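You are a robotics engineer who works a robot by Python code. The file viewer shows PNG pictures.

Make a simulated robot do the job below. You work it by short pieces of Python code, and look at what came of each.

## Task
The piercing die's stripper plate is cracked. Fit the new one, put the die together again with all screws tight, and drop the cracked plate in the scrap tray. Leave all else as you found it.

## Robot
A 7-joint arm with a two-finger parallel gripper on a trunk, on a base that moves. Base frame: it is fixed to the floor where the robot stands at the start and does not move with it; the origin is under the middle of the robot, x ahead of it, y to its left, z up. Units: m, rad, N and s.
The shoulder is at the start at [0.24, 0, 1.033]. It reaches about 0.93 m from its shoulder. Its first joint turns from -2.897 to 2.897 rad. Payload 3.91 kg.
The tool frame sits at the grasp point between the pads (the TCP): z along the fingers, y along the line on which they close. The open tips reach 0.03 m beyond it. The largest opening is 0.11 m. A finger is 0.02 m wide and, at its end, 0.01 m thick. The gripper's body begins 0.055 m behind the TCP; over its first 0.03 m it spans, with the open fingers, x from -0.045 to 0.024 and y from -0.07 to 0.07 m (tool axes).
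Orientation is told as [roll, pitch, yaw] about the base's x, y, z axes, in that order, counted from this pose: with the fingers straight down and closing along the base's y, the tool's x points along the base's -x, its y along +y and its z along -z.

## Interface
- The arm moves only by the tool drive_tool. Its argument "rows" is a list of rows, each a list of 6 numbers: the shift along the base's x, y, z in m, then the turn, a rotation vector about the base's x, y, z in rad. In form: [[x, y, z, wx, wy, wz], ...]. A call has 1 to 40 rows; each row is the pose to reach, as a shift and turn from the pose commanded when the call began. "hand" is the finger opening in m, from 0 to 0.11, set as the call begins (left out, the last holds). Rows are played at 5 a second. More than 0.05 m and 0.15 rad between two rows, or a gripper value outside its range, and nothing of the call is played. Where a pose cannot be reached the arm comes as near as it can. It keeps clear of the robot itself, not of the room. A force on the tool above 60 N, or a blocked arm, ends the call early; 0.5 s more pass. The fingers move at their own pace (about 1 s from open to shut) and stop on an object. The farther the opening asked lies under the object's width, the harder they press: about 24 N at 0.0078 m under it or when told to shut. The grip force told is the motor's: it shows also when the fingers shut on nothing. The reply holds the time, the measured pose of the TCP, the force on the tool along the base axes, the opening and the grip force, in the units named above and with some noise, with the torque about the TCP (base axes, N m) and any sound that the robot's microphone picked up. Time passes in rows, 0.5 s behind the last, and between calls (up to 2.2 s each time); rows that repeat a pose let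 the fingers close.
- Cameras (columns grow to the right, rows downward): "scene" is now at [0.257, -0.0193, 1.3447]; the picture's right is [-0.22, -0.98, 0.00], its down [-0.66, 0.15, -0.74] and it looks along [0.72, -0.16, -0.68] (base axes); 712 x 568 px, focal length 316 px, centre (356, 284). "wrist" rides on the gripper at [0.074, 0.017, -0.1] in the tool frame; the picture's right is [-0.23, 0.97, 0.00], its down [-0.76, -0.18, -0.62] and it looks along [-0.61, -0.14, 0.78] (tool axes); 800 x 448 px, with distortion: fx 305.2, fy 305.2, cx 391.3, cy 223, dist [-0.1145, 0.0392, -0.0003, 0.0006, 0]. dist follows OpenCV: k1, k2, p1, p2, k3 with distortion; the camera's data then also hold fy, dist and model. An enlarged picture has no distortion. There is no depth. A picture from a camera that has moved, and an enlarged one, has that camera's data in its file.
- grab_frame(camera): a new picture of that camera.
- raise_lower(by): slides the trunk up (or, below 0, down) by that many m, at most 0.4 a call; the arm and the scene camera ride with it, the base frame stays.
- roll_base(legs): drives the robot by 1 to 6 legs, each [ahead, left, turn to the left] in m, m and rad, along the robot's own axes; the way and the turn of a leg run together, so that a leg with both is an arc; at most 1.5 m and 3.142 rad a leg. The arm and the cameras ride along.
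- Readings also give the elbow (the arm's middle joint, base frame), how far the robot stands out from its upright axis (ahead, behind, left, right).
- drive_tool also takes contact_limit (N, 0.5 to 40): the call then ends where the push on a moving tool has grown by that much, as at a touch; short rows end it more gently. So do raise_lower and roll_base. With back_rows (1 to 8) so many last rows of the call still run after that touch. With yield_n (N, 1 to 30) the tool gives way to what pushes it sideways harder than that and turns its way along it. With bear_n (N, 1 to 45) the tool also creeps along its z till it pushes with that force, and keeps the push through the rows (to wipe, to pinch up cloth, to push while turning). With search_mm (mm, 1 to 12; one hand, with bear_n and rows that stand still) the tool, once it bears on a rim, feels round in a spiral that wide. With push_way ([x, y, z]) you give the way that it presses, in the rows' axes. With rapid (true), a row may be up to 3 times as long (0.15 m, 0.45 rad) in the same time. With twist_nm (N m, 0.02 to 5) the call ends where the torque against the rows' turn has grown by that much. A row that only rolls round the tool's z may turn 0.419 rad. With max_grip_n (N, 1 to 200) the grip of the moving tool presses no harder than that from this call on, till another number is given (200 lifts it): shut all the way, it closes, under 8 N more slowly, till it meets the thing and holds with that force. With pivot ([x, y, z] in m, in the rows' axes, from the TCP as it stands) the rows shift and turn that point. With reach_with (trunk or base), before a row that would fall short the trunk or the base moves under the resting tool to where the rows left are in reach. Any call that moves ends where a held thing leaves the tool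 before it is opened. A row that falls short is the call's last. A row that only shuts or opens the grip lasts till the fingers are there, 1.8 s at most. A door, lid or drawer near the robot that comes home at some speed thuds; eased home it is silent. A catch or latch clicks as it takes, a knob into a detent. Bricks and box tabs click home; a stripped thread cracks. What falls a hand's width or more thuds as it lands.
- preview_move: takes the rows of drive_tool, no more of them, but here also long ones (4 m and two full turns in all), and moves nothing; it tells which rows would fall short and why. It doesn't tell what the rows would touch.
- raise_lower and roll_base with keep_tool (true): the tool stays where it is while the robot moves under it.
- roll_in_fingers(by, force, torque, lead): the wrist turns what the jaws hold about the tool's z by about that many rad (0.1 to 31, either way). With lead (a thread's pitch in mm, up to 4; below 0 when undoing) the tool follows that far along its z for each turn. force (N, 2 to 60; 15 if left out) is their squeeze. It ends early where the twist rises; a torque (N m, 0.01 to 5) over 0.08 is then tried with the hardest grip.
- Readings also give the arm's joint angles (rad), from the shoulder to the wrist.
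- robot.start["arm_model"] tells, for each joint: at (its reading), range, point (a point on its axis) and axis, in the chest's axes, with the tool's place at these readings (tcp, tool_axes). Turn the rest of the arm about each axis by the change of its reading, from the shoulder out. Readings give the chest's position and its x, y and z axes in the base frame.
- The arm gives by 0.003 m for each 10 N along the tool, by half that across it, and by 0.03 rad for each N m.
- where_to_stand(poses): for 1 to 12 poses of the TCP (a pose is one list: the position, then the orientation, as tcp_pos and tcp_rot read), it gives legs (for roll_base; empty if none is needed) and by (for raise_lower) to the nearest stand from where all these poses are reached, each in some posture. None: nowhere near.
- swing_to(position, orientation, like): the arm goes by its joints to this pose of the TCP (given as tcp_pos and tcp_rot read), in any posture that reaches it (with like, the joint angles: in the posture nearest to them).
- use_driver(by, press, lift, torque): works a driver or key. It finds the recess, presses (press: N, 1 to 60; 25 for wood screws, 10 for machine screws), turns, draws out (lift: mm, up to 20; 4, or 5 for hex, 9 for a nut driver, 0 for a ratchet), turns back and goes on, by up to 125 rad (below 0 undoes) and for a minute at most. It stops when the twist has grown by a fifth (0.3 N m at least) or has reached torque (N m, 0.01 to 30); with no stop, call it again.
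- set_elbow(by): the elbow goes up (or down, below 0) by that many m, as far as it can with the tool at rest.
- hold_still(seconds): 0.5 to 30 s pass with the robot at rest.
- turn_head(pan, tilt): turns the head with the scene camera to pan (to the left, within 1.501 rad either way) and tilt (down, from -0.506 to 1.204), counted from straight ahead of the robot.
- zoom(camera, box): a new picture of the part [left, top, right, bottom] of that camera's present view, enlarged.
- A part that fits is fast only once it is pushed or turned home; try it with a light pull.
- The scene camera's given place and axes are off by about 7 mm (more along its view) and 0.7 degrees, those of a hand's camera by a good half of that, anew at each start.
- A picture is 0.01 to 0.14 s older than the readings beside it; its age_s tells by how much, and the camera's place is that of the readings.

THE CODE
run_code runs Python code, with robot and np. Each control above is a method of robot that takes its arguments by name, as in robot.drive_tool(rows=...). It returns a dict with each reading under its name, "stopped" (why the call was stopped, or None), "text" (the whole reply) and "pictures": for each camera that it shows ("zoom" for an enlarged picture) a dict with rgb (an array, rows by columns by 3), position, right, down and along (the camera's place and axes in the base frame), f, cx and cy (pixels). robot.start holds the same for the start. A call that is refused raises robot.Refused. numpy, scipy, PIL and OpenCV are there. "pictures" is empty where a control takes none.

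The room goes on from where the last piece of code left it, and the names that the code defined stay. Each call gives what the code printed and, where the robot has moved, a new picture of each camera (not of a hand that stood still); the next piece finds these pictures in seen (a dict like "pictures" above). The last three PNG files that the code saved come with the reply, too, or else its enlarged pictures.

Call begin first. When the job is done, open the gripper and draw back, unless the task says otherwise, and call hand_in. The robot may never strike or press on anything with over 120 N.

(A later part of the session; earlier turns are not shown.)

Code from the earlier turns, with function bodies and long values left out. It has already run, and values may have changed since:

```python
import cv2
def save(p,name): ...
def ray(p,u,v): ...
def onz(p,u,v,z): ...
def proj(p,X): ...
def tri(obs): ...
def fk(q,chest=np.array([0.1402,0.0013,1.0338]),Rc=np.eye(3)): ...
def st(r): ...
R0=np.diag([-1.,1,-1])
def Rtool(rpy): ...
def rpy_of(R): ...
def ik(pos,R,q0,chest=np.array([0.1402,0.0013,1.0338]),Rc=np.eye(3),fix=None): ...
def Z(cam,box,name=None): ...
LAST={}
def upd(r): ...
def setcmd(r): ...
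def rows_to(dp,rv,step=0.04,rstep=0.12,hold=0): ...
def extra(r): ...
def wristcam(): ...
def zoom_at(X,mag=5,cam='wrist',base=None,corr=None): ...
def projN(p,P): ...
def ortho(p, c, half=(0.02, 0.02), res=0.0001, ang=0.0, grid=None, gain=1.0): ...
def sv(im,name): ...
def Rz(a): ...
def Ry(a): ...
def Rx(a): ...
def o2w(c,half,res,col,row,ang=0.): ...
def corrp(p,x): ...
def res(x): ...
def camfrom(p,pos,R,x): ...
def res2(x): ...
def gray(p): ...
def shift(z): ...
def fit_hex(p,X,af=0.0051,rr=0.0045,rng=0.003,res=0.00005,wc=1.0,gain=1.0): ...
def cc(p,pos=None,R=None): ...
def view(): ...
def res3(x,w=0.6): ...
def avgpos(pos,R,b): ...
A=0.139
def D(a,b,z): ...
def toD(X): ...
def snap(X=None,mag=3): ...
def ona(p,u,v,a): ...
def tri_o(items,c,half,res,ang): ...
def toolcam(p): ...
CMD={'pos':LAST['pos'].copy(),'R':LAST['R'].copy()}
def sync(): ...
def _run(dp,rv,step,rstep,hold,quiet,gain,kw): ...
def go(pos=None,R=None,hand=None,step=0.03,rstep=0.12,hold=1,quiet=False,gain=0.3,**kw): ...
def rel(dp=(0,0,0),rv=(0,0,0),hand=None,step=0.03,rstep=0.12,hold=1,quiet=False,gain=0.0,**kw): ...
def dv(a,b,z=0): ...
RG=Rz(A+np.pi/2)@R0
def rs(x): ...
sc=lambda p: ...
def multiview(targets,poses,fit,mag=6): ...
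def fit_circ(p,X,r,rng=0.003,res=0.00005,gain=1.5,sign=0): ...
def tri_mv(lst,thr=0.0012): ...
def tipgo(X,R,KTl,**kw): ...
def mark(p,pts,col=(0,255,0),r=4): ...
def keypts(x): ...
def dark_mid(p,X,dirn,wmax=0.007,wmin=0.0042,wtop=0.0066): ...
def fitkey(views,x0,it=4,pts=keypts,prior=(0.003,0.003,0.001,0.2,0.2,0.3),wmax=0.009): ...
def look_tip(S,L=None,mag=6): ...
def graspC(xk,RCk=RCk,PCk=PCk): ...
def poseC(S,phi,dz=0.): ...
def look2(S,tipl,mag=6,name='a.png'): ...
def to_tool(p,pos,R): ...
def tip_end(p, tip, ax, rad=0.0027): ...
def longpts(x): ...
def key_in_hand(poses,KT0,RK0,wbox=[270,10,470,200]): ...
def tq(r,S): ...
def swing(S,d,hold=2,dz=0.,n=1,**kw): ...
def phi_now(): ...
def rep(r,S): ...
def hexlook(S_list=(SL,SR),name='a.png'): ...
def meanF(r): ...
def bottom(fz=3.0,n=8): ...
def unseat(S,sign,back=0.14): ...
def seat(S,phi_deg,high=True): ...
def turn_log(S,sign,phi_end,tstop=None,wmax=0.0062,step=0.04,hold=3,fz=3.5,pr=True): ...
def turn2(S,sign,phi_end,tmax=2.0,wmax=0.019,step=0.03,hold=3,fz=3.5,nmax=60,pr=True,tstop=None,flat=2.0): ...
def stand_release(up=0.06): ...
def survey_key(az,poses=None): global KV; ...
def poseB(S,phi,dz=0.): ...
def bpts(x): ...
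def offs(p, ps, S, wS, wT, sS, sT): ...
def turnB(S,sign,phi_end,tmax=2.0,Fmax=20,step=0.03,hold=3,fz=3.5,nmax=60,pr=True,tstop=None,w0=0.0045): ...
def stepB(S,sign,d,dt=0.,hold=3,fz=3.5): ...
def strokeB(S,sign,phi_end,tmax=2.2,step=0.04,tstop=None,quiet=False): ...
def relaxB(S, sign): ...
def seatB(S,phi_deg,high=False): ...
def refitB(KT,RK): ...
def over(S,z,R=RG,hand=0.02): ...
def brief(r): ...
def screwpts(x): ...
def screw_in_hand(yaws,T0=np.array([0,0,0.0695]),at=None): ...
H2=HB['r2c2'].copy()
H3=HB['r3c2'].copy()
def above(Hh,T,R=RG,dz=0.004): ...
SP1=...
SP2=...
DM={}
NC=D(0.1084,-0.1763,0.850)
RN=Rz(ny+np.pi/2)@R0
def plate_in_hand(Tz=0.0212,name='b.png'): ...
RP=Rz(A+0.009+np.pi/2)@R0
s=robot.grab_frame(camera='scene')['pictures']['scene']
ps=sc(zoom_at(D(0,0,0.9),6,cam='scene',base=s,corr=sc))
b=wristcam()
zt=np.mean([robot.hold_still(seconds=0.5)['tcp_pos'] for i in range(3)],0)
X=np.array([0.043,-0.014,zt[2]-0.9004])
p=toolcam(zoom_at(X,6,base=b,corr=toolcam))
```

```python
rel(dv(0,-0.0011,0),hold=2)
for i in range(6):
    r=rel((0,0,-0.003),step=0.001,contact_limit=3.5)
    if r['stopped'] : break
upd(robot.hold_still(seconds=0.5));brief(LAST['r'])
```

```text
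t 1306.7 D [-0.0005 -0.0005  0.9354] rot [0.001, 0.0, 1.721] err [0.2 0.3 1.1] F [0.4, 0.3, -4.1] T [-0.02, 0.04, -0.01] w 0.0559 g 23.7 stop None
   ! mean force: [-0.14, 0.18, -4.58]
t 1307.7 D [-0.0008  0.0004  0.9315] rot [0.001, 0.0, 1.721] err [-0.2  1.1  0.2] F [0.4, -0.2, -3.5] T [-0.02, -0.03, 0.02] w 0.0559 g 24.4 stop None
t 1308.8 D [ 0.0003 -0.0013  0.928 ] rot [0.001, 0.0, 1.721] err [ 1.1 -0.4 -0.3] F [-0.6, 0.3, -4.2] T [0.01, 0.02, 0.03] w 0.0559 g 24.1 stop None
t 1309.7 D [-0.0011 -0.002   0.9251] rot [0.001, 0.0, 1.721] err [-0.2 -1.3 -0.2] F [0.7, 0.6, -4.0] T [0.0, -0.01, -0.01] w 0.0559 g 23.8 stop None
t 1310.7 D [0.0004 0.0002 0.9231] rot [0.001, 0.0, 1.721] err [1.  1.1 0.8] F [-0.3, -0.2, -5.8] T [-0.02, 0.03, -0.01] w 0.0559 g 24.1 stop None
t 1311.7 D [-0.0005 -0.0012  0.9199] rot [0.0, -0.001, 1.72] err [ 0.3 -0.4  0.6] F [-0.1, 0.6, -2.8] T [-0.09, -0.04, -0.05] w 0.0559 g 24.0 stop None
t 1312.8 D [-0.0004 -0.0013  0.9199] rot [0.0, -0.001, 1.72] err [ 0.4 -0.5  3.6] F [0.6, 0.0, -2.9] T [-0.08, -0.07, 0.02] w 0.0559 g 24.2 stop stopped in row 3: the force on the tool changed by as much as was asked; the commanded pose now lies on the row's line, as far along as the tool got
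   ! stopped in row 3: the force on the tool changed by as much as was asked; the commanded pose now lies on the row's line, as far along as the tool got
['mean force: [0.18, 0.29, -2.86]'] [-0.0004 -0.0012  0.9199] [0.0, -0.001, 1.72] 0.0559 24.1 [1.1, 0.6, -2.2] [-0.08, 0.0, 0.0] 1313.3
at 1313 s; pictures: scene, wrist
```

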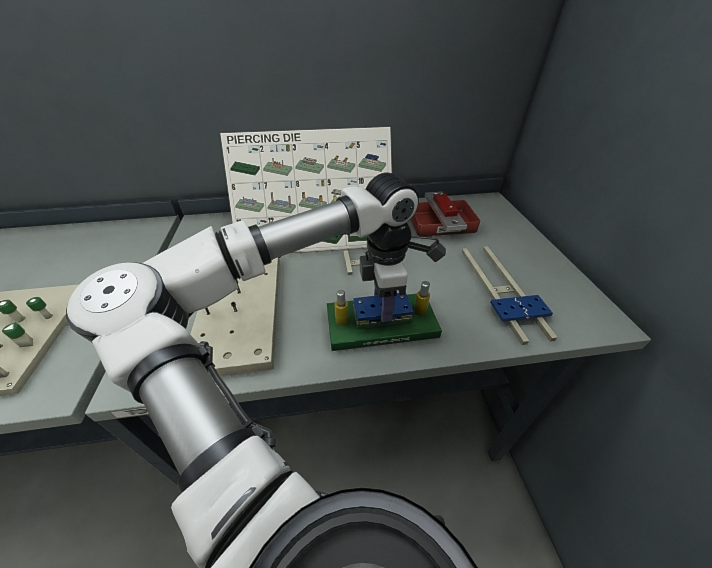

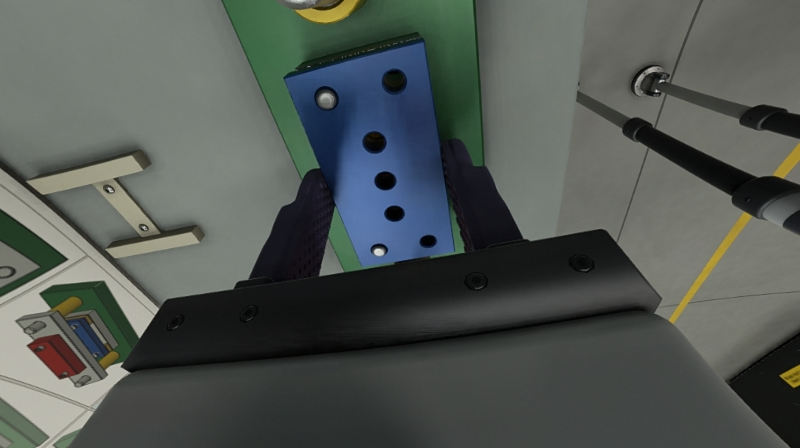

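```python
rel((0,0,-0.0005),hold=2)
rel(hand=0.075,hold=4,quiet=True)
rel((0,0,0.05),step=0.01,quiet=True)
T=dict(L=D(-0.0151,0.043,0.8984),R=D(-0.0143,-0.043,0.8984),M=D(-0.0008,0,0.8984))
poses=[(D(-0.015,0.02,0.985),RG),(D(-0.015,0.04,0.985),RG),(D(-0.015,0.0,0.99),Rz(A+np.pi/2-0.5)@R0),(D(-0.015,0.0,0.99),Rz(A+np.pi/2+0.5)@R0)]
mv=multiview(T,poses,lambda p,X,k:fit_circ(p,X,0.0053 if k=='M' else 0.0049),mag=5)
NH={}
for k in T:
    X,e=tri_mv(mv[k]);NH[k]=X;print(k,toD(X),e,[np.round(toD(rr[0])[:2],4).tolist() for p,rr in mv[k]])
go(D(-0.015,0.117,1.0),RG,quiet=True)
p=snap(T['L'],6);sv((255*(np.asarray(p['rgb'])/255.)**(1/1.8)).astype(np.uint8),'b.png')
s=robot.grab_frame(camera='scene')['pictures']['scene']
ps=sc(zoom_at(D(0,0,0.9),6,cam='scene',base=s,corr=sc));sv((255*(np.asarray(ps['rgb'])/255.)**(1/1.4)).astype(np.uint8),'c.png')
```

```text
t 1314.0 D [-0.0005 -0.0002  0.9203] rot [0.002, -0.001, 1.72] err [-0.2  1.1  0.9] F [-1.0, 0.6, -2.8] T [-0.04, -0.06, -0.03] w 0.0559 g 24.3 stop None
   ! mean force: [-1.05, 0.56, -2.8]
L [-0.0144  0.0436  0.8957] [0.0002, 0.0004, 0.0004, 0.0002] [[-0.0149, 0.0422], [-0.0148, 0.0429], [-0.0147, 0.0422], [-0.0141, 0.0417]]
R [-0.0134 -0.0439  0.8972] [0.0004, 0.0003, 0.0002] [[-0.0139, -0.044], [-0.0109, -0.0404], [-0.0135, -0.0438], [-0.0132, -0.0442]]
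M [0.0003 0.0001 0.8959] [0.0003, 0.0005, 0.0004, 0.0003] [[-0.0004, -0.0007], [-0.0003, 0.0001], [-0.0001, -0.0006], [0.0004, -0.0011]]
at 1326 s; pictures: scene, wrist, a.png, b.png, c.png
```

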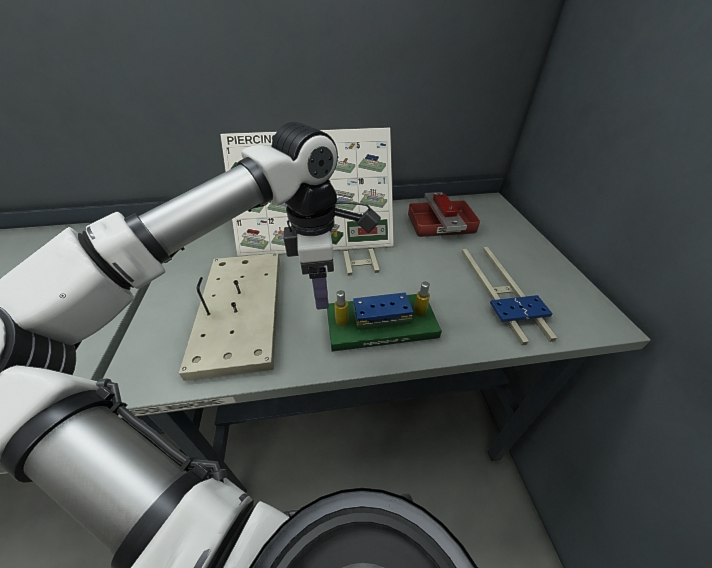

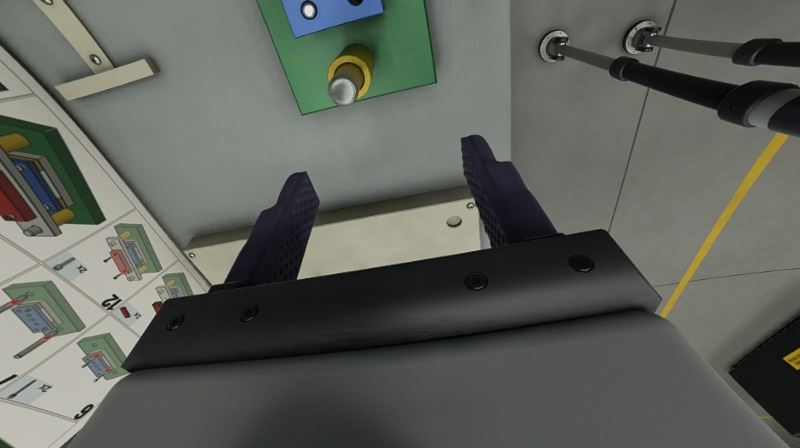

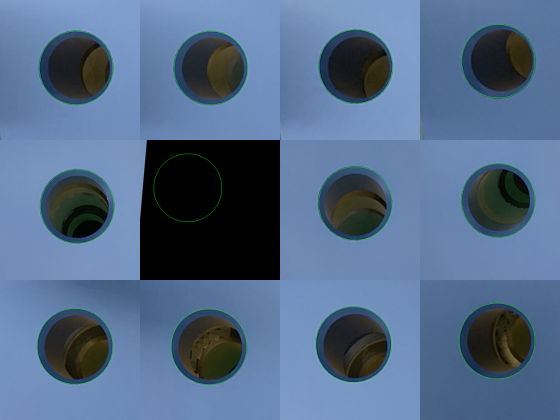

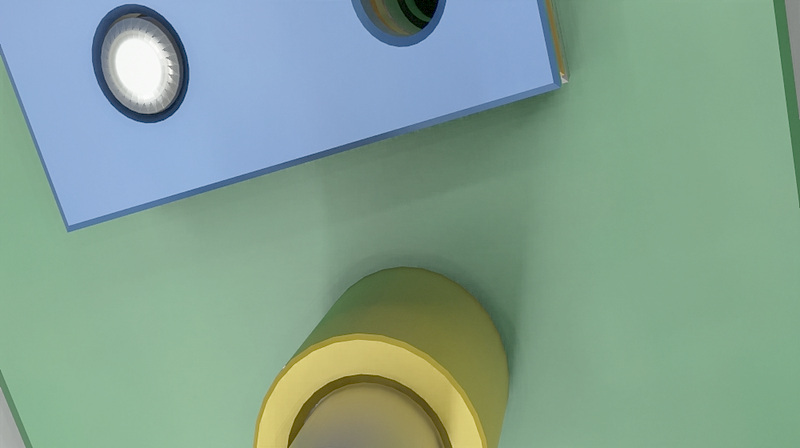

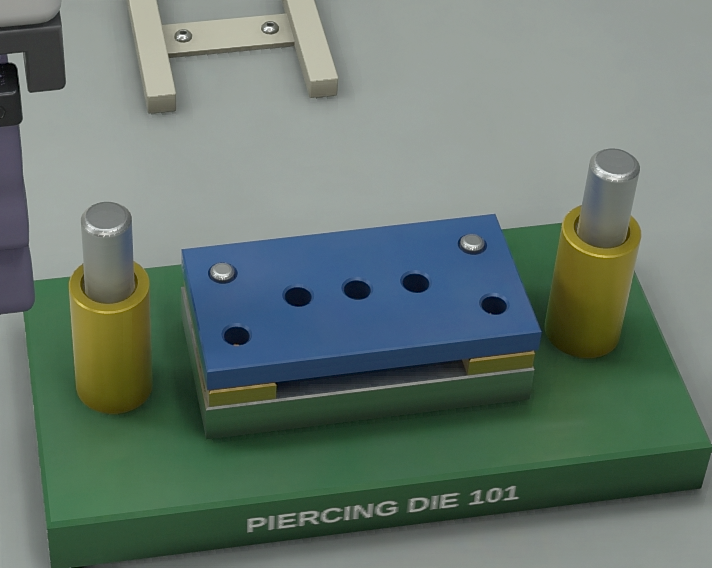

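```python
HL=D(-0.0149,0.0427,0.8984);HR=D(-0.0139,-0.0435,0.8984)
print(toD(SP1),toD(SP2),toD(H2),toD(H3))
go(D(0.03,0.2,1.02),RG,hand=0.03,quiet=True)
T=dict(s1=np.r_[H2[:2],0.8905],s2=np.r_[H3[:2],0.899])
poses=[(D(0.085,0.30,1.0),RG),(D(0.085,0.325,1.0),RG),(D(0.085,0.30,1.0),Rz(A+np.pi/2-0.6)@R0),(D(0.085,0.30,1.0),Rz(A+np.pi/2+0.6)@R0)]
mv=multiview(T,poses,lambda p,X,k:fit_circ(p,X,0.0047,rng=0.004,gain=2.2),mag=6)
for k in T:
    X,e=tri_mv(mv[k]);NH[k]=X;print(k,toD(X),e,[np.round(toD(rr[0])[:2],4).tolist() for p,rr in mv[k]])
go(D(0.085,0.30,1.0),RG,quiet=True)
p=snap(D(0.085,0.3,0.885),4);sv((255*(np.asarray(p['rgb'])/255.)**(1/1.8)).astype(np.uint8),'b.png')
```

```text
Traceback (most recent call last):
  File "code112", line 2, in <module>
    print(toD(SP1),toD(SP2),toD(H2),toD(H3))
          ~~~^^^^^
  File "code20", line 7, in toD
    d=np.array(X)-DC; return np.array([d[0]*np.cos(A)+d[1]*np.sin(A),-d[0]*np.sin(A)+d[1]*np.cos(A),X[2]])
      ~~~~~~~~~~~^~~
TypeError: unsupported operand type(s) for -: 'dict' and 'float'
at 1326 s; pictures: none, as the robot has not moved
```

```python
print(SP1,SP2,toD(H2),toD(H3))
go(D(0.03,0.2,1.02),RG,hand=0.03,quiet=True)
T=dict(s1=np.r_[H2[:2],0.8905],s2=np.r_[H3[:2],0.899])
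poses=[(D(0.085,0.30,1.0),RG),(D(0.085,0.325,1.0),RG),(D(0.085,0.30,1.0),Rz(A+np.pi/2-0.6)@R0),(D(0.085,0.30,1.0),Rz(A+np.pi/2+0.6)@R0)]
mv=multiview(T,poses,lambda p,X,k:fit_circ(p,X,0.0047,rng=0.004,gain=2.2),mag=6)
for k in T:
    X,e=tri_mv(mv[k]);NH[k]=X;print(k,toD(X),e,[np.round(toD(rr[0])[:2],4).tolist() for p,rr in mv[k]])
go(D(0.085,0.30,1.0),RG,quiet=True)
p=snap(D(0.085,0.3,0.885),4);sv((255*(np.asarray(p['rgb'])/255.)**(1/1.8)).astype(np.uint8),'b.png')
```

```text
{'pos': array([0.7029, 0.2533, 0.9162]), 'R': array([[ 0.1388, -0.9903,  0.0035],
       [-0.9903, -0.1388, -0.0035],
       [ 0.004 , -0.003 , -1.    ]])} {'pos': array([0.7596, 0.2633, 0.9253]), 'R': array([[ 0.1378, -0.9905,  0.0009],
       [-0.9905, -0.1378,  0.0011],
       [-0.001 , -0.001 , -1.    ]])} [0.057  0.2996 0.865 ] [0.1132 0.2996 0.865 ]
s1 [0.0564 0.2993 0.8875] [0.0001, 0.0004, 0.0005, 0.0005] [[0.0565, 0.2982], [0.0569, 0.2987], [0.0557, 0.2983], [0.057, 0.2989]]
s2 [0.1141 0.2995 0.8977] [0.0002, 0.0002, 0.0004, 0.0005] [[0.1138, 0.2989], [0.114, 0.2993], [0.1133, 0.2989], [0.114, 0.2996]]
at 1337 s; pictures: scene, wrist, a.png, b.png
```

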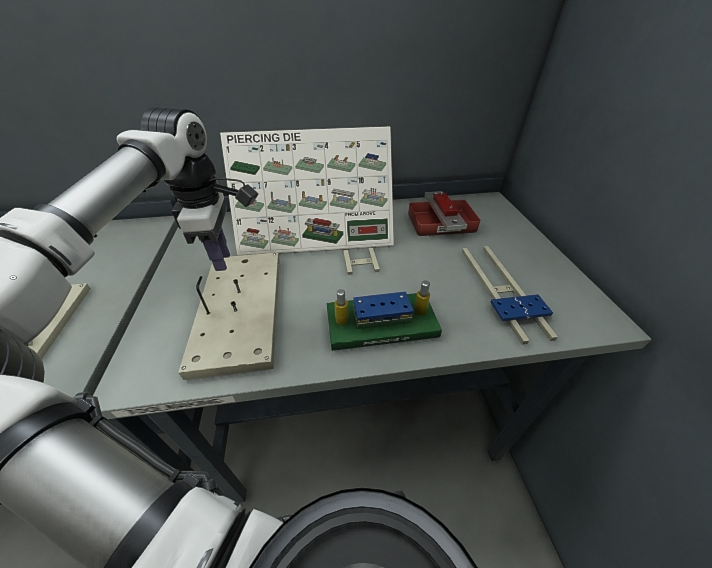

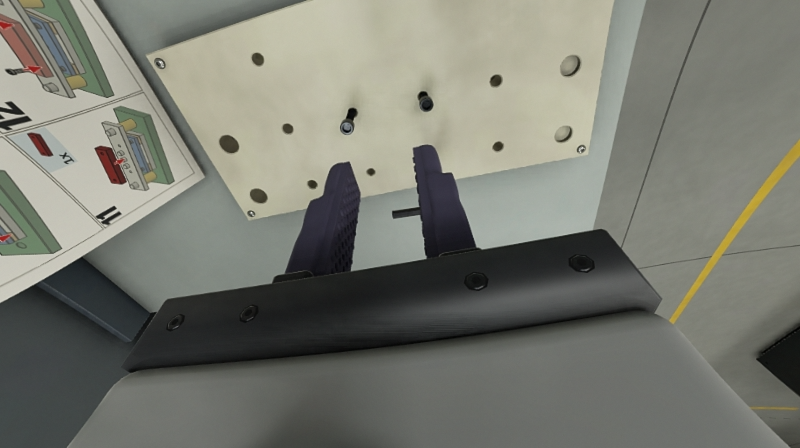

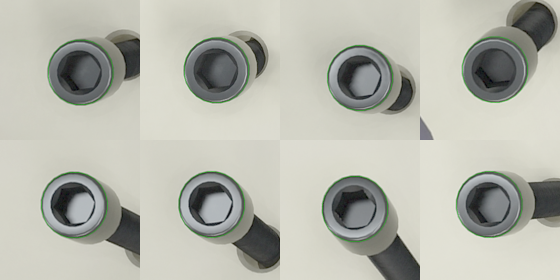

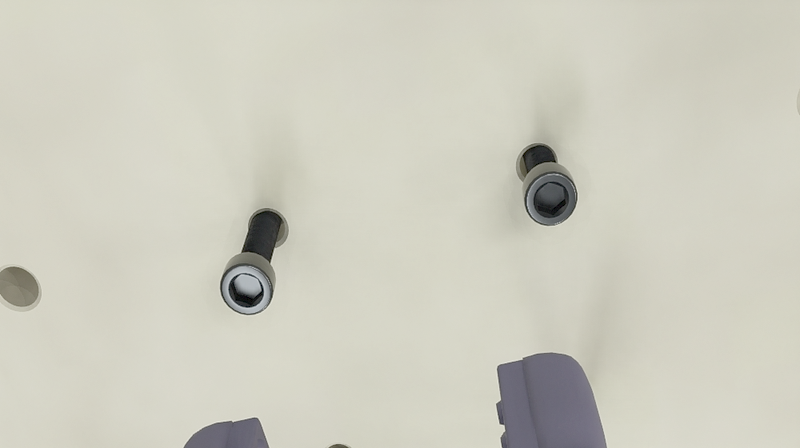

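```python
S1=D(0.0565,0.2990,0.889)
over(S1,0.9145,hand=0.022)
rel(hand=0.0,hold=5)
rel((0,0,0.012),step=0.002,contact_limit=4)
rel((0,0,0.02),step=0.004,contact_limit=4)
rel((0,0,0.07),step=0.015)
TT,AX=screw_in_hand([A+np.pi/2,A+np.pi])
```

```text
t 1341.9 D [0.0559 0.2988 0.9155] rot [0.002, 0.002, 1.709] err [-0.6 -0.3  1. ] F [-0.2, 0.3, -0.7] T [-0.02, 0.02, -0.03] w 0.0215 g 0.1 stop None
t 1343.6 D [0.0559 0.2989 0.9155] rot [0.0, 0.0, 1.709] err [-0.4 -0.1  0.7] F [0.4, -0.5, -0.2] T [-0.01, 0.02, 0.0] w 0.0083 g 23.7 stop None
   ! mean force: [-0.18, 0.24, -0.07]
t 1345.2 D [0.056  0.2979 0.928 ] rot [0.0, 0.0, 1.709] err [-0.2 -1.1  1.2] F [0.1, 1.1, 0.5] T [0.05, -0.02, -0.03] w 0.0083 g 23.9 stop None
t 1346.6 D [0.0559 0.2981 0.9476] rot [0.0, 0.0, 1.709] err [-0.3 -0.9  0.8] F [-0.2, -0.1, 0.2] T [0.02, 0.02, 0.02] w 0.0083 g 24.2 stop None
t 1348.2 D [0.0571 0.2982 1.0158] rot [0.002, 0.002, 1.709] err [ 0.9 -0.6 -1. ] F [0.6, -0.1, -0.4] T [0.03, -0.02, -0.01] w 0.0083 g 23.9 stop None
n 23 rms mm 0.017917212921801748
tip [-0.0018 -0.0006  0.0722] axis [-0.0012  0.0037 -1.    ] [-2.7 -0.2 -3.8]
at 1354 s; pictures: scene, wrist, a.png
```

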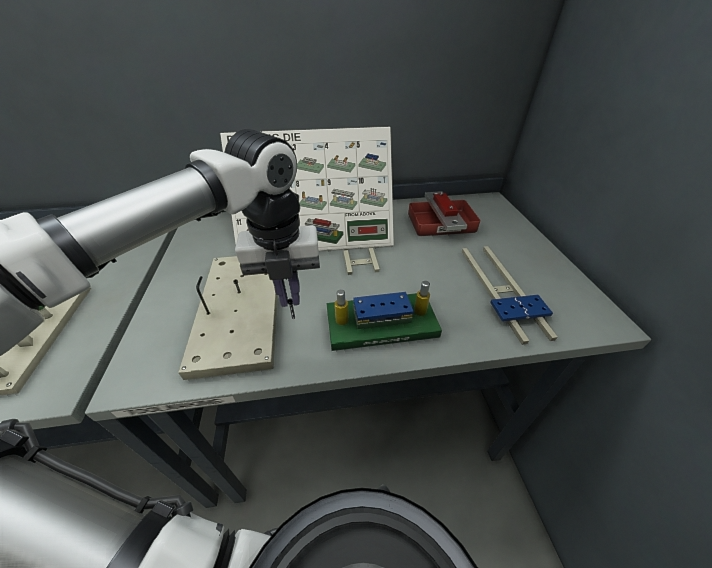

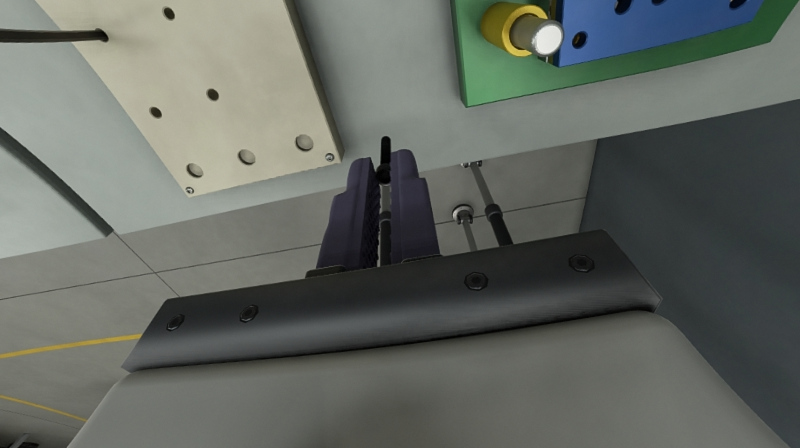

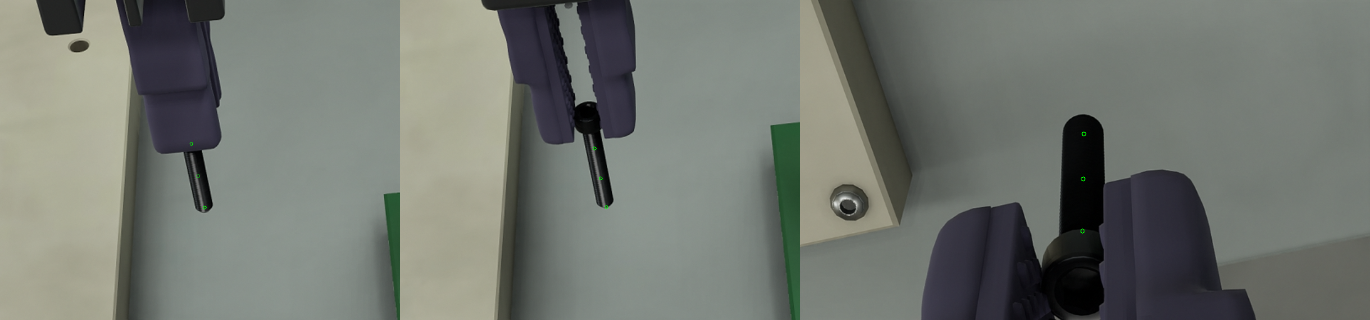

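```python
TT=np.array([-0.001,-0.0004,0.0715])
go(D(-0.03,0.15,1.05),RG,quiet=True)
above(HL,TT,dz=0.003)
p,ps=look2(HL,TT)
```

```text
t 1361.8 D [-0.0157  0.0421  0.9737] rot [0.0, -0.002, 1.705] err [-0.4  0.4  0.8] F [0.1, 0.0, 0.4] T [-0.01, 0.0, 0.0] w 0.0083 g 24.4 stop None
tip-S [-0.087   0.7683  3.5385]
at 1362 s; pictures: scene, wrist, a.png
```

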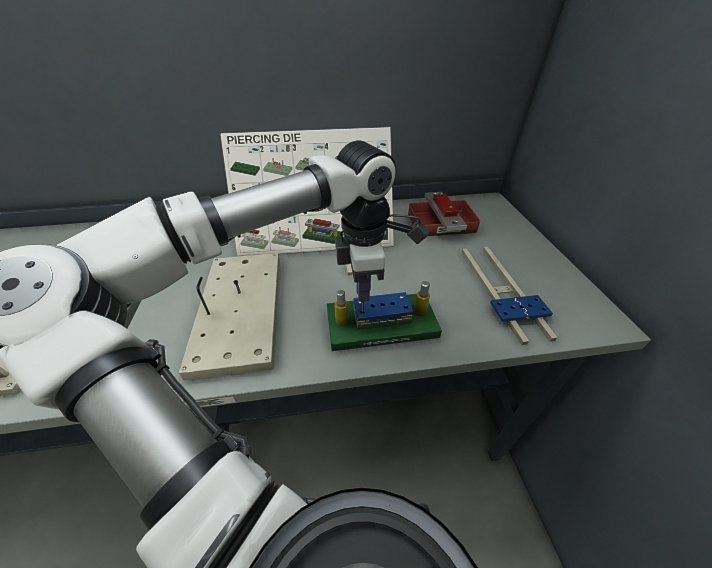

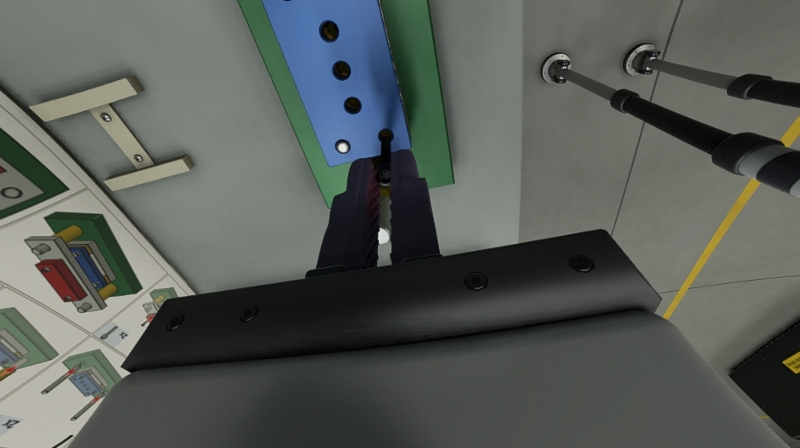

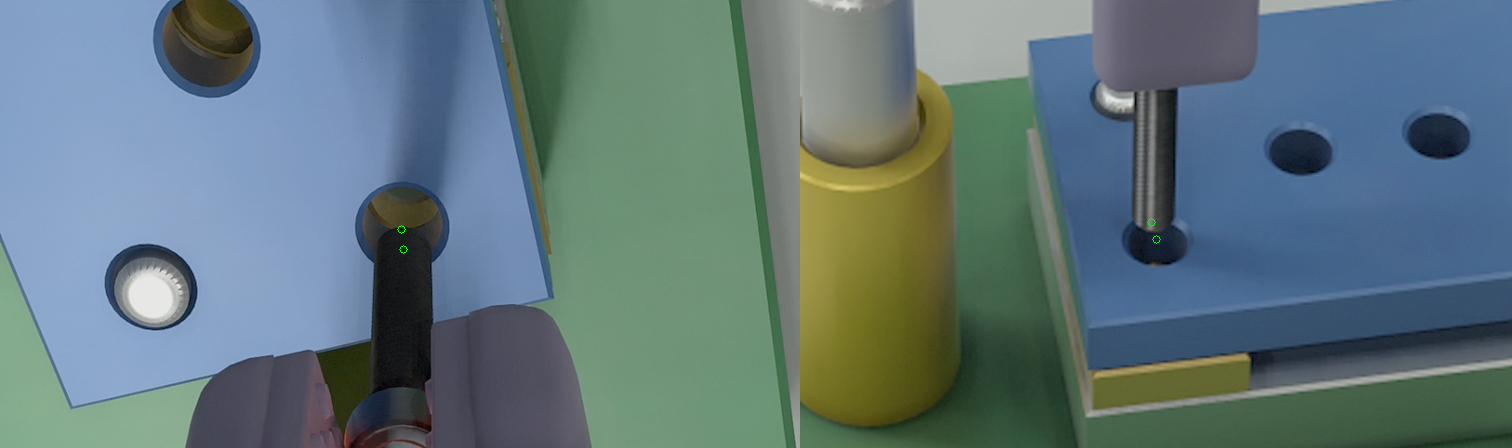

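```python
for i in range(9):
    r=rel((0,0,-0.005),step=0.0012,contact_limit=2.5)
    if r['stopped'] : break
upd(robot.hold_still(seconds=0.5));brief(LAST['r'])
p,ps=look2(HL,TT)
```

```text
t 1363.2 D [-0.015   0.042   0.9684] rot [0.0, -0.002, 1.705] err [0.4 0.3 0.3] F [0.2, 0.0, 0.0] T [-0.03, 0.0, 0.02] w 0.0083 g 24.0 stop None
t 1364.6 D [-0.0149  0.0434  0.9644] rot [-0.002, 0.0, 1.705] err [0.3 1.7 1.3] F [0.2, 0.1, 0.2] T [-0.02, -0.04, -0.03] w 0.0083 g 23.9 stop None
t 1366.0 D [-0.0146  0.0419  0.9588] rot [-0.002, -0.002, 1.705] err [0.8 0.2 0.7] F [0.9, -0.6, -0.6] T [-0.02, 0.03, 0.0] w 0.0083 g 24.4 stop None
t 1367.4 D [-0.0154  0.0421  0.9534] rot [-0.002, -0.002, 1.705] err [0.  0.3 0.3] F [-0.3, -0.4, -0.6] T [-0.02, 0.02, -0.01] w 0.0083 g 23.9 stop None
t 1368.8 D [-0.0157  0.041   0.9486] rot [-0.002, -0.002, 1.705] err [-0.2 -0.8  0.5] F [0.6, 0.1, -0.5] T [0.0, 0.03, 0.0] w 0.0083 g 24.2 stop None
t 1370.2 D [-0.0144  0.0417  0.9446] rot [-0.002, -0.002, 1.705] err [1.  0.1 1.5] F [-0.7, -0.1, -0.6] T [-0.03, 0.02, 0.02] w 0.0083 g 23.7 stop None
t 1371.6 D [-0.0151  0.0408  0.938 ] rot [-0.002, -0.002, 1.705] err [ 0.4 -0.9 -0.1] F [0.1, -0.5, -0.1] T [0.01, -0.01, 0.01] w 0.0083 g 23.7 stop None
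t 1373.5 D [-0.0147  0.0421  0.9344] rot [-0.002, -0.002, 1.705] err [0.7 0.4 1.3] F [-0.4, 0.5, -0.6] T [-0.03, -0.06, 0.0] w 0.0083 g 23.9 stop stopped in row 6: the force on the tool changed by as much as was asked; the commanded pose now lies on the row's line, as far along as the tool got
   ! stopped in row 6: the force on the tool changed by as much as was asked; the commanded pose now lies on the row's line, as far along as the tool got
['mean force: [0.42, 0.57, 0.47]'] [-0.0147  0.0421  0.9344] [-0.002, -0.002, 1.705] 0.0083 23.9 [-0.7, -0.6, -0.1] [-0.02, -0.02, -0.02] 1374.0
tip-S [  1.1504   0.7276 -35.43  ]
at 1374 s; pictures: scene, wrist, a.png
```

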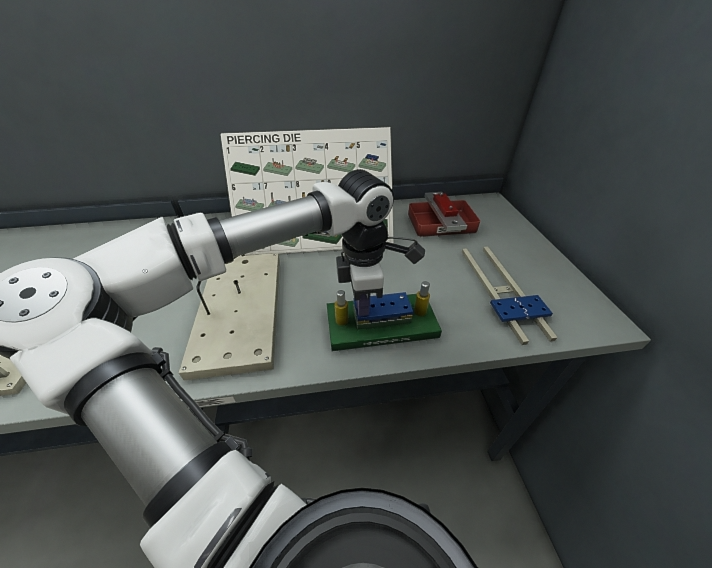

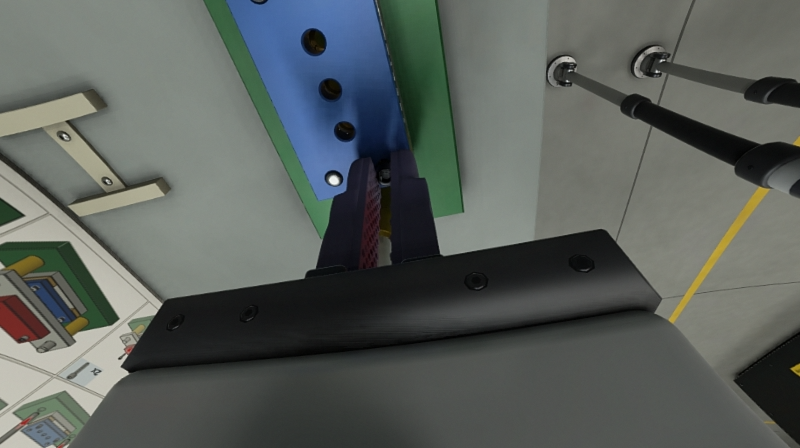

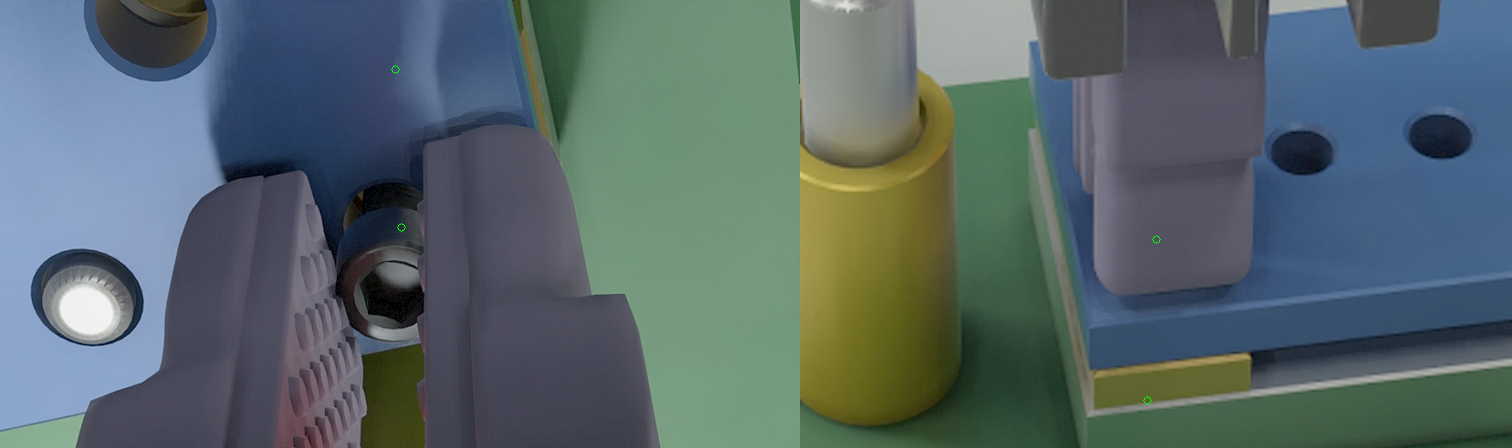

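```python
bottom(fz=2.0)
b=wristcam()
X=np.array([-0.0005,0,0.0258]);p=toolcam(zoom_at(X,6,base=b,corr=toolcam))
sv(ortho(p,X,(0.008,0.008),0.00003,grid=0.002,gain=2.0),'a.png')
print(toD(LAST['pos']),LAST['q'])
```

```text
bottom 1 [0.2  0.45 2.85] [ 0.6684 -0.0094  0.9344]
[-0.0147  0.0421  0.9344] [-1.033  1.834  1.442  2.037  1.279  1.564  0.414]
at 1376 s; pictures: scene, wrist, a.png
```

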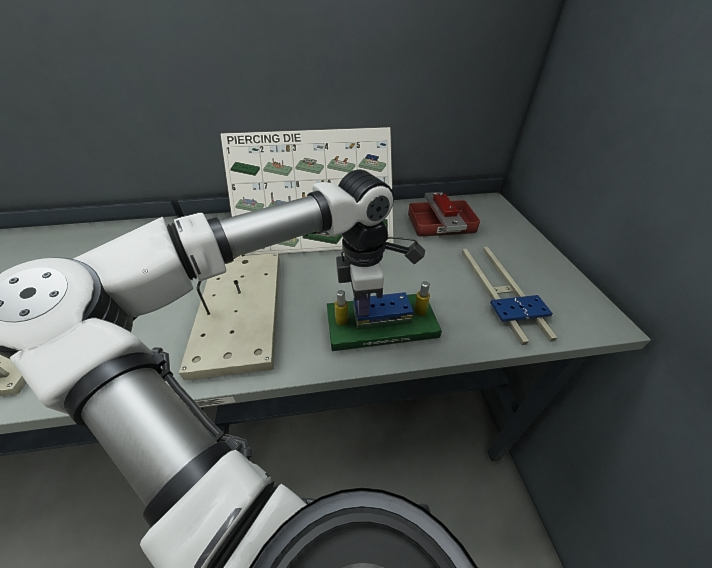

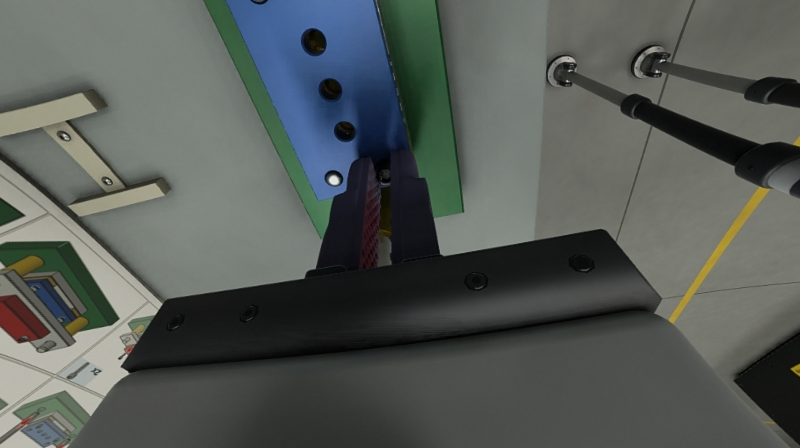

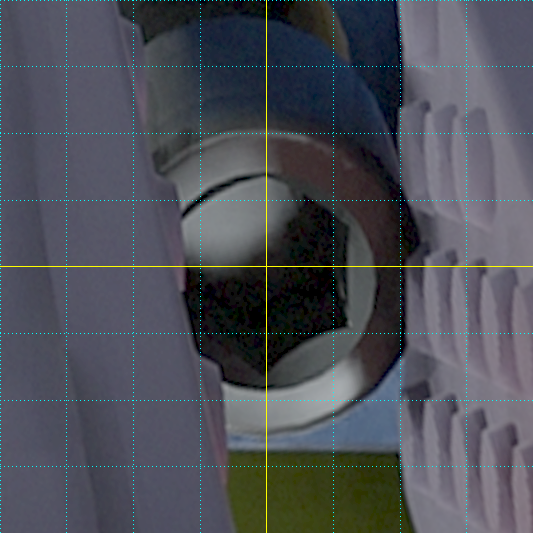

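```python
off=CMD['R']@np.array([-0.001,0,0]);AXP=CMD['pos']+off
def turn_about(ang,dz,n=4):
    for i in range(n):
        Rr=Rz(ang/n);o=CMD['pos']-AXP;o[2]=0
        r=rel(Rr@o-o+[0,0,dz/n],(0,0,ang/n),rstep=0.1,hold=2,twist_nm=0.15)
        if r['stopped']: break
turn_about(-2.1,-0.0005)
print(LAST['q'])
```

```text
t 1377.4 D [-0.0152  0.0422  0.9343] rot [-0.006, -0.004, 1.18] err [ 0.1 -0.   1.2] F [0.6, -1.5, 3.1] T [0.01, 0.02, 0.0] w 0.0083 g 24.1 stop None
   ! mean force: [2.04, -0.27, 2.69]
t 1379.1 D [-0.0169  0.042   0.9351] rot [-0.003, -0.002, 0.655] err [-1.2 -0.7  2.2] F [2.9, 0.2, 3.0] T [-0.01, -0.1, 0.0] w 0.0083 g 24.2 stop None
   ! mean force: [2.96, -0.38, 2.36]
t 1380.9 D [-0.017   0.0424  0.935 ] rot [-0.005, -0.007, 0.131] err [-1.2 -0.8  2.2] F [-0.5, -0.2, 2.6] T [0.0, -0.02, 0.03] w 0.0083 g 23.9 stop None
   ! mean force: [0.11, 0.02, 2.31]
t 1382.5 D [-0.0153  0.0428  0.9328] rot [-0.004, -0.004, -0.391] err [ 0.4 -0.7  0.1] F [1.1, 1.1, 1.9] T [0.03, -0.01, 0.01] w 0.0083 g 23.4 stop None
   ! mean force: [1.29, 0.76, 3.05]
[-1.009  1.658  1.337  2.04   1.384  1.733  2.471]
at 1383 s; pictures: scene, wrist
```

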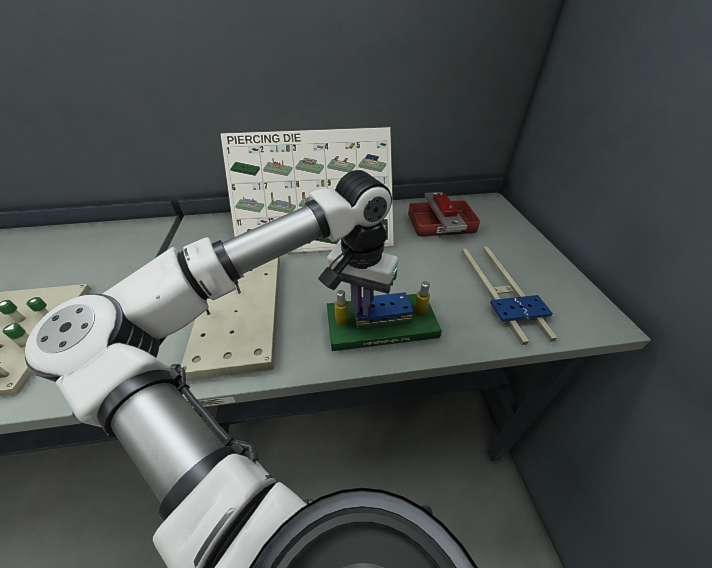

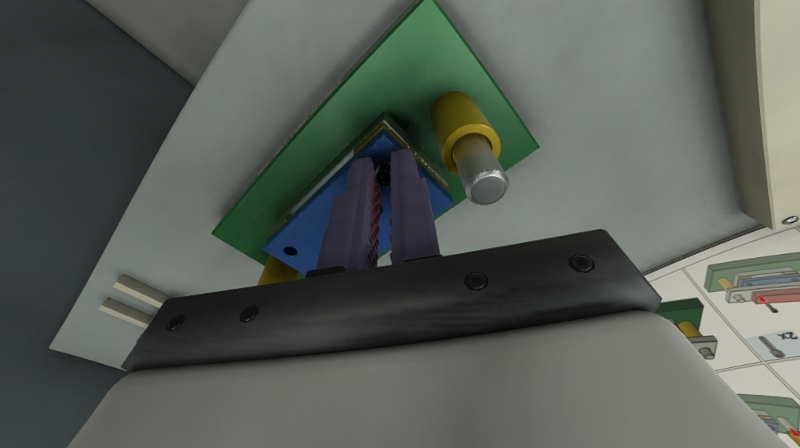

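```python
rel(hand=0.02,hold=3,quiet=True)
go(D(-0.0151,0.0433,0.9337),RG,hold=2)
def headlook(ztop,name='a.png'):
    upd(robot.hold_still(seconds=0.5))
    b=wristcam()
    X=np.array([0,0,LAST['pos'][2]-ztop]);p=toolcam(zoom_at(X,6,base=b,corr=toolcam))
    im=ortho(p,X,(0.009,0.009),0.00004,grid=0.002,gain=2.0)
    rr=fit_circ(p,X,0.0046,rng=0.003,gain=2.2);print('head in tool',rr[0]*1000,rr[1],'world',toD(LAST['pos']+LAST['R']@rr[0]))
    sv(np.hstack([im,cv2.resize(rr[-1],(im.shape[0],im.shape[0]))]),name);return rr[0]
headlook(0.9085)
```

```text
t 1388.0 D [-0.0153  0.0424  0.9332] rot [0.002, -0.001, 1.708] err [-0.1 -0.9 -0.5] F [0.3, 0.2, 0.3] T [-0.03, -0.01, 0.01] w 0.0203 g 0.1 stop None
   ! mean force: [0.09, 0.59, 0.2]
head in tool [ 0.025 -0.775 24.8  ] 0.004554 world [-0.0146  0.0423  0.9085]
at 1389 s; pictures: scene, wrist, a.png
```

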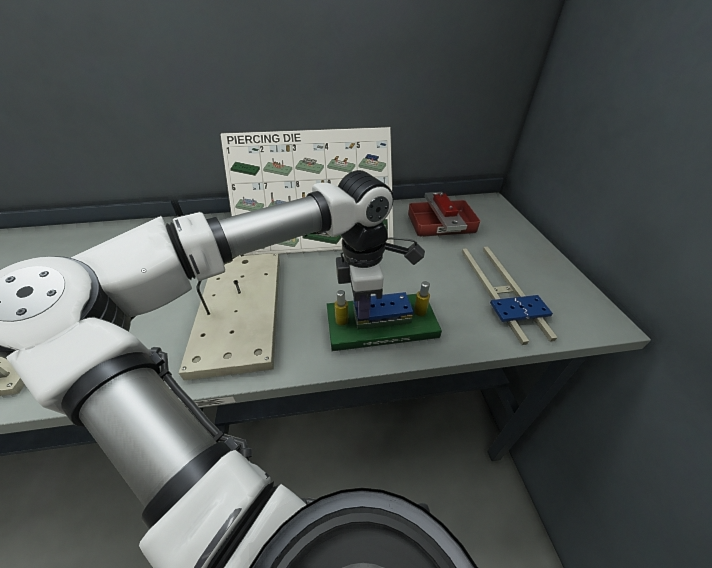

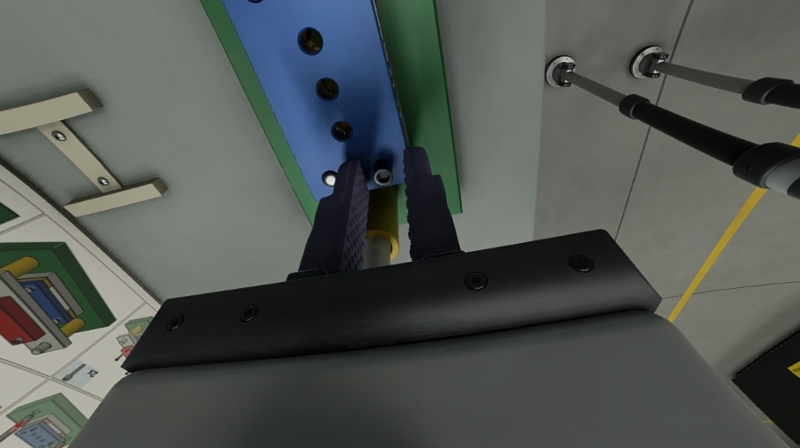

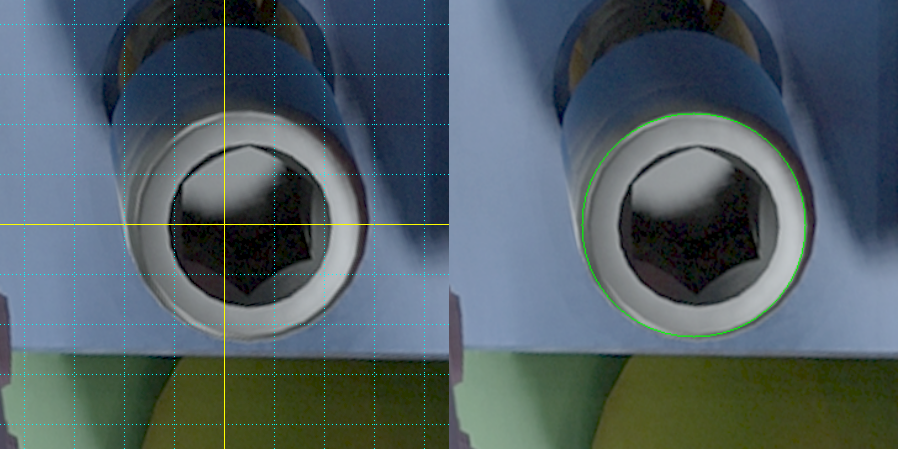

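```python
go(D(-0.0149,0.0428,0.9340),RG,hold=2,gain=0.0)
r=upd(robot.roll_in_fingers(by=15,force=15,lead=1));sync();brief(r)
headlook(LAST['pos'][2]-0.0250)
```

```text
t 1389.2 D [-0.0147  0.0429  0.9351] rot [0.002, -0.002, 1.709] err [0.1 0.1 1.1] F [0.0, -1.7, 0.4] T [0.0, 0.0, 0.03] w 0.0203 g 0.0 stop None
   ! mean force: [0.02, -0.03, 0.02]
['mean force: [-0.2, 0.01, 0.3]', 'fingers rolled: 14.992', 'strokes: 7'] [-0.0154  0.0422  0.9329] [0.0, -0.001, 2.4] 0.0158 0.1 [-0.7, -0.1, 0.4] [0.0, 0.03, -0.03] 1443.6
head in tool [ 1.575  0.425 25.   ] 0.0046 world [-0.0147  0.0407  0.9079]
at 1444 s; pictures: scene, wrist, a.png
```

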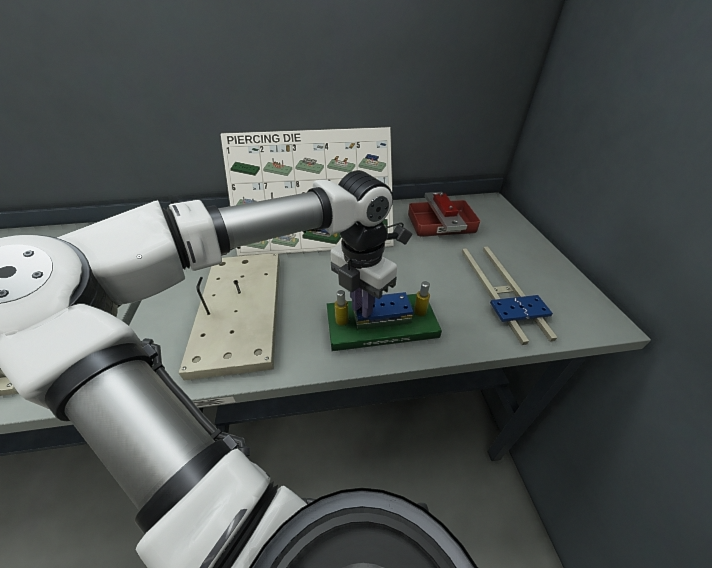

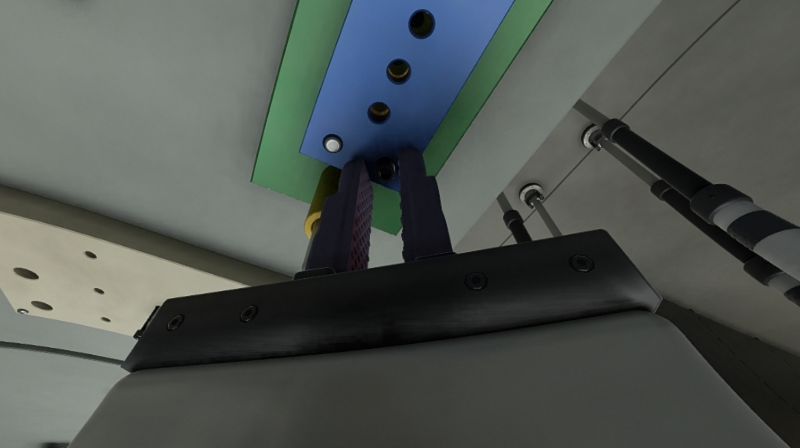

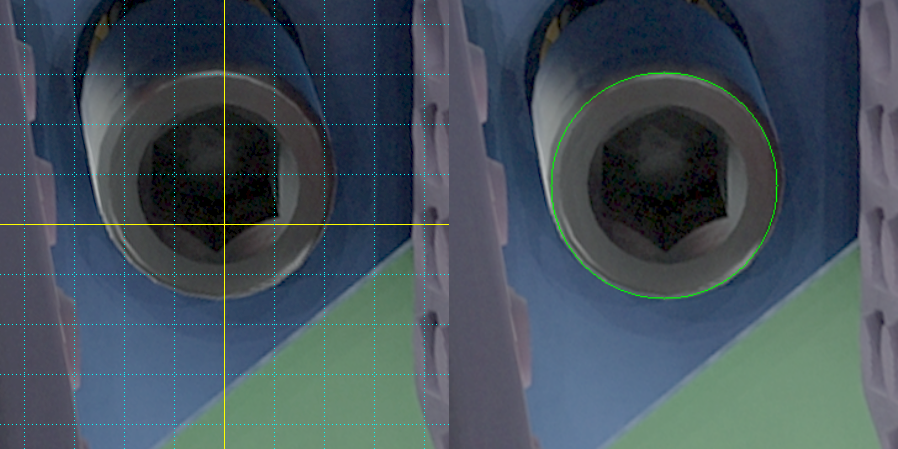

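```python
go(D(-0.0149,0.0428,0.9318),RG,hold=2,gain=0.0)
headlook(0.9062,'b.png')
r=upd(robot.roll_in_fingers(by=16,force=15,lead=1));sync();brief(r)
go(D(-0.0149,0.0428,0.9318),RG,hold=2,gain=0.0)
headlook(0.9042)
```

```text
t 1445.8 D [-0.0157  0.0449  0.9324] rot [0.001, 0.0, 1.71] err [-1.1  1.9  0.6] F [-0.2, -0.3, 0.1] T [0.01, 0.01, -0.02] w 0.0158 g 0.0 stop None
   ! mean force: [0.33, 0.15, -0.05]
head in tool [ 1.275  0.35  26.2  ] 0.00455124 world [-0.0162  0.0436  0.9062]
['mean force: [0.17, -0.17, 0.14]', 'fingers rolled: 12.339', 'strokes: 7', 'stopped: it turns too hard, or the strokes slip, at about 0.10 N m'] [-0.0145  0.0429  0.931 ] [-0.001, 0.001, 2.023] 0.0168 0.0 [0.1, -0.4, 0.3] [-0.03, 0.0, 0.02] 1498.8
t 1499.9 D [-0.0145  0.0429  0.9313] rot [-0.003, 0.001, 1.711] err [ 0.4  0.1 -0.5] F [-1.0, 0.2, -0.2] T [0.0, -0.04, 0.0] w 0.0168 g 0.1 stop None
   ! mean force: [0.47, 0.03, 0.1]
head in tool [ 0.375  0.35  27.1  ] 0.00450662 world [-0.0146  0.0426  0.9042]
at 1500 s; pictures: scene, wrist, b.png, a.png
```

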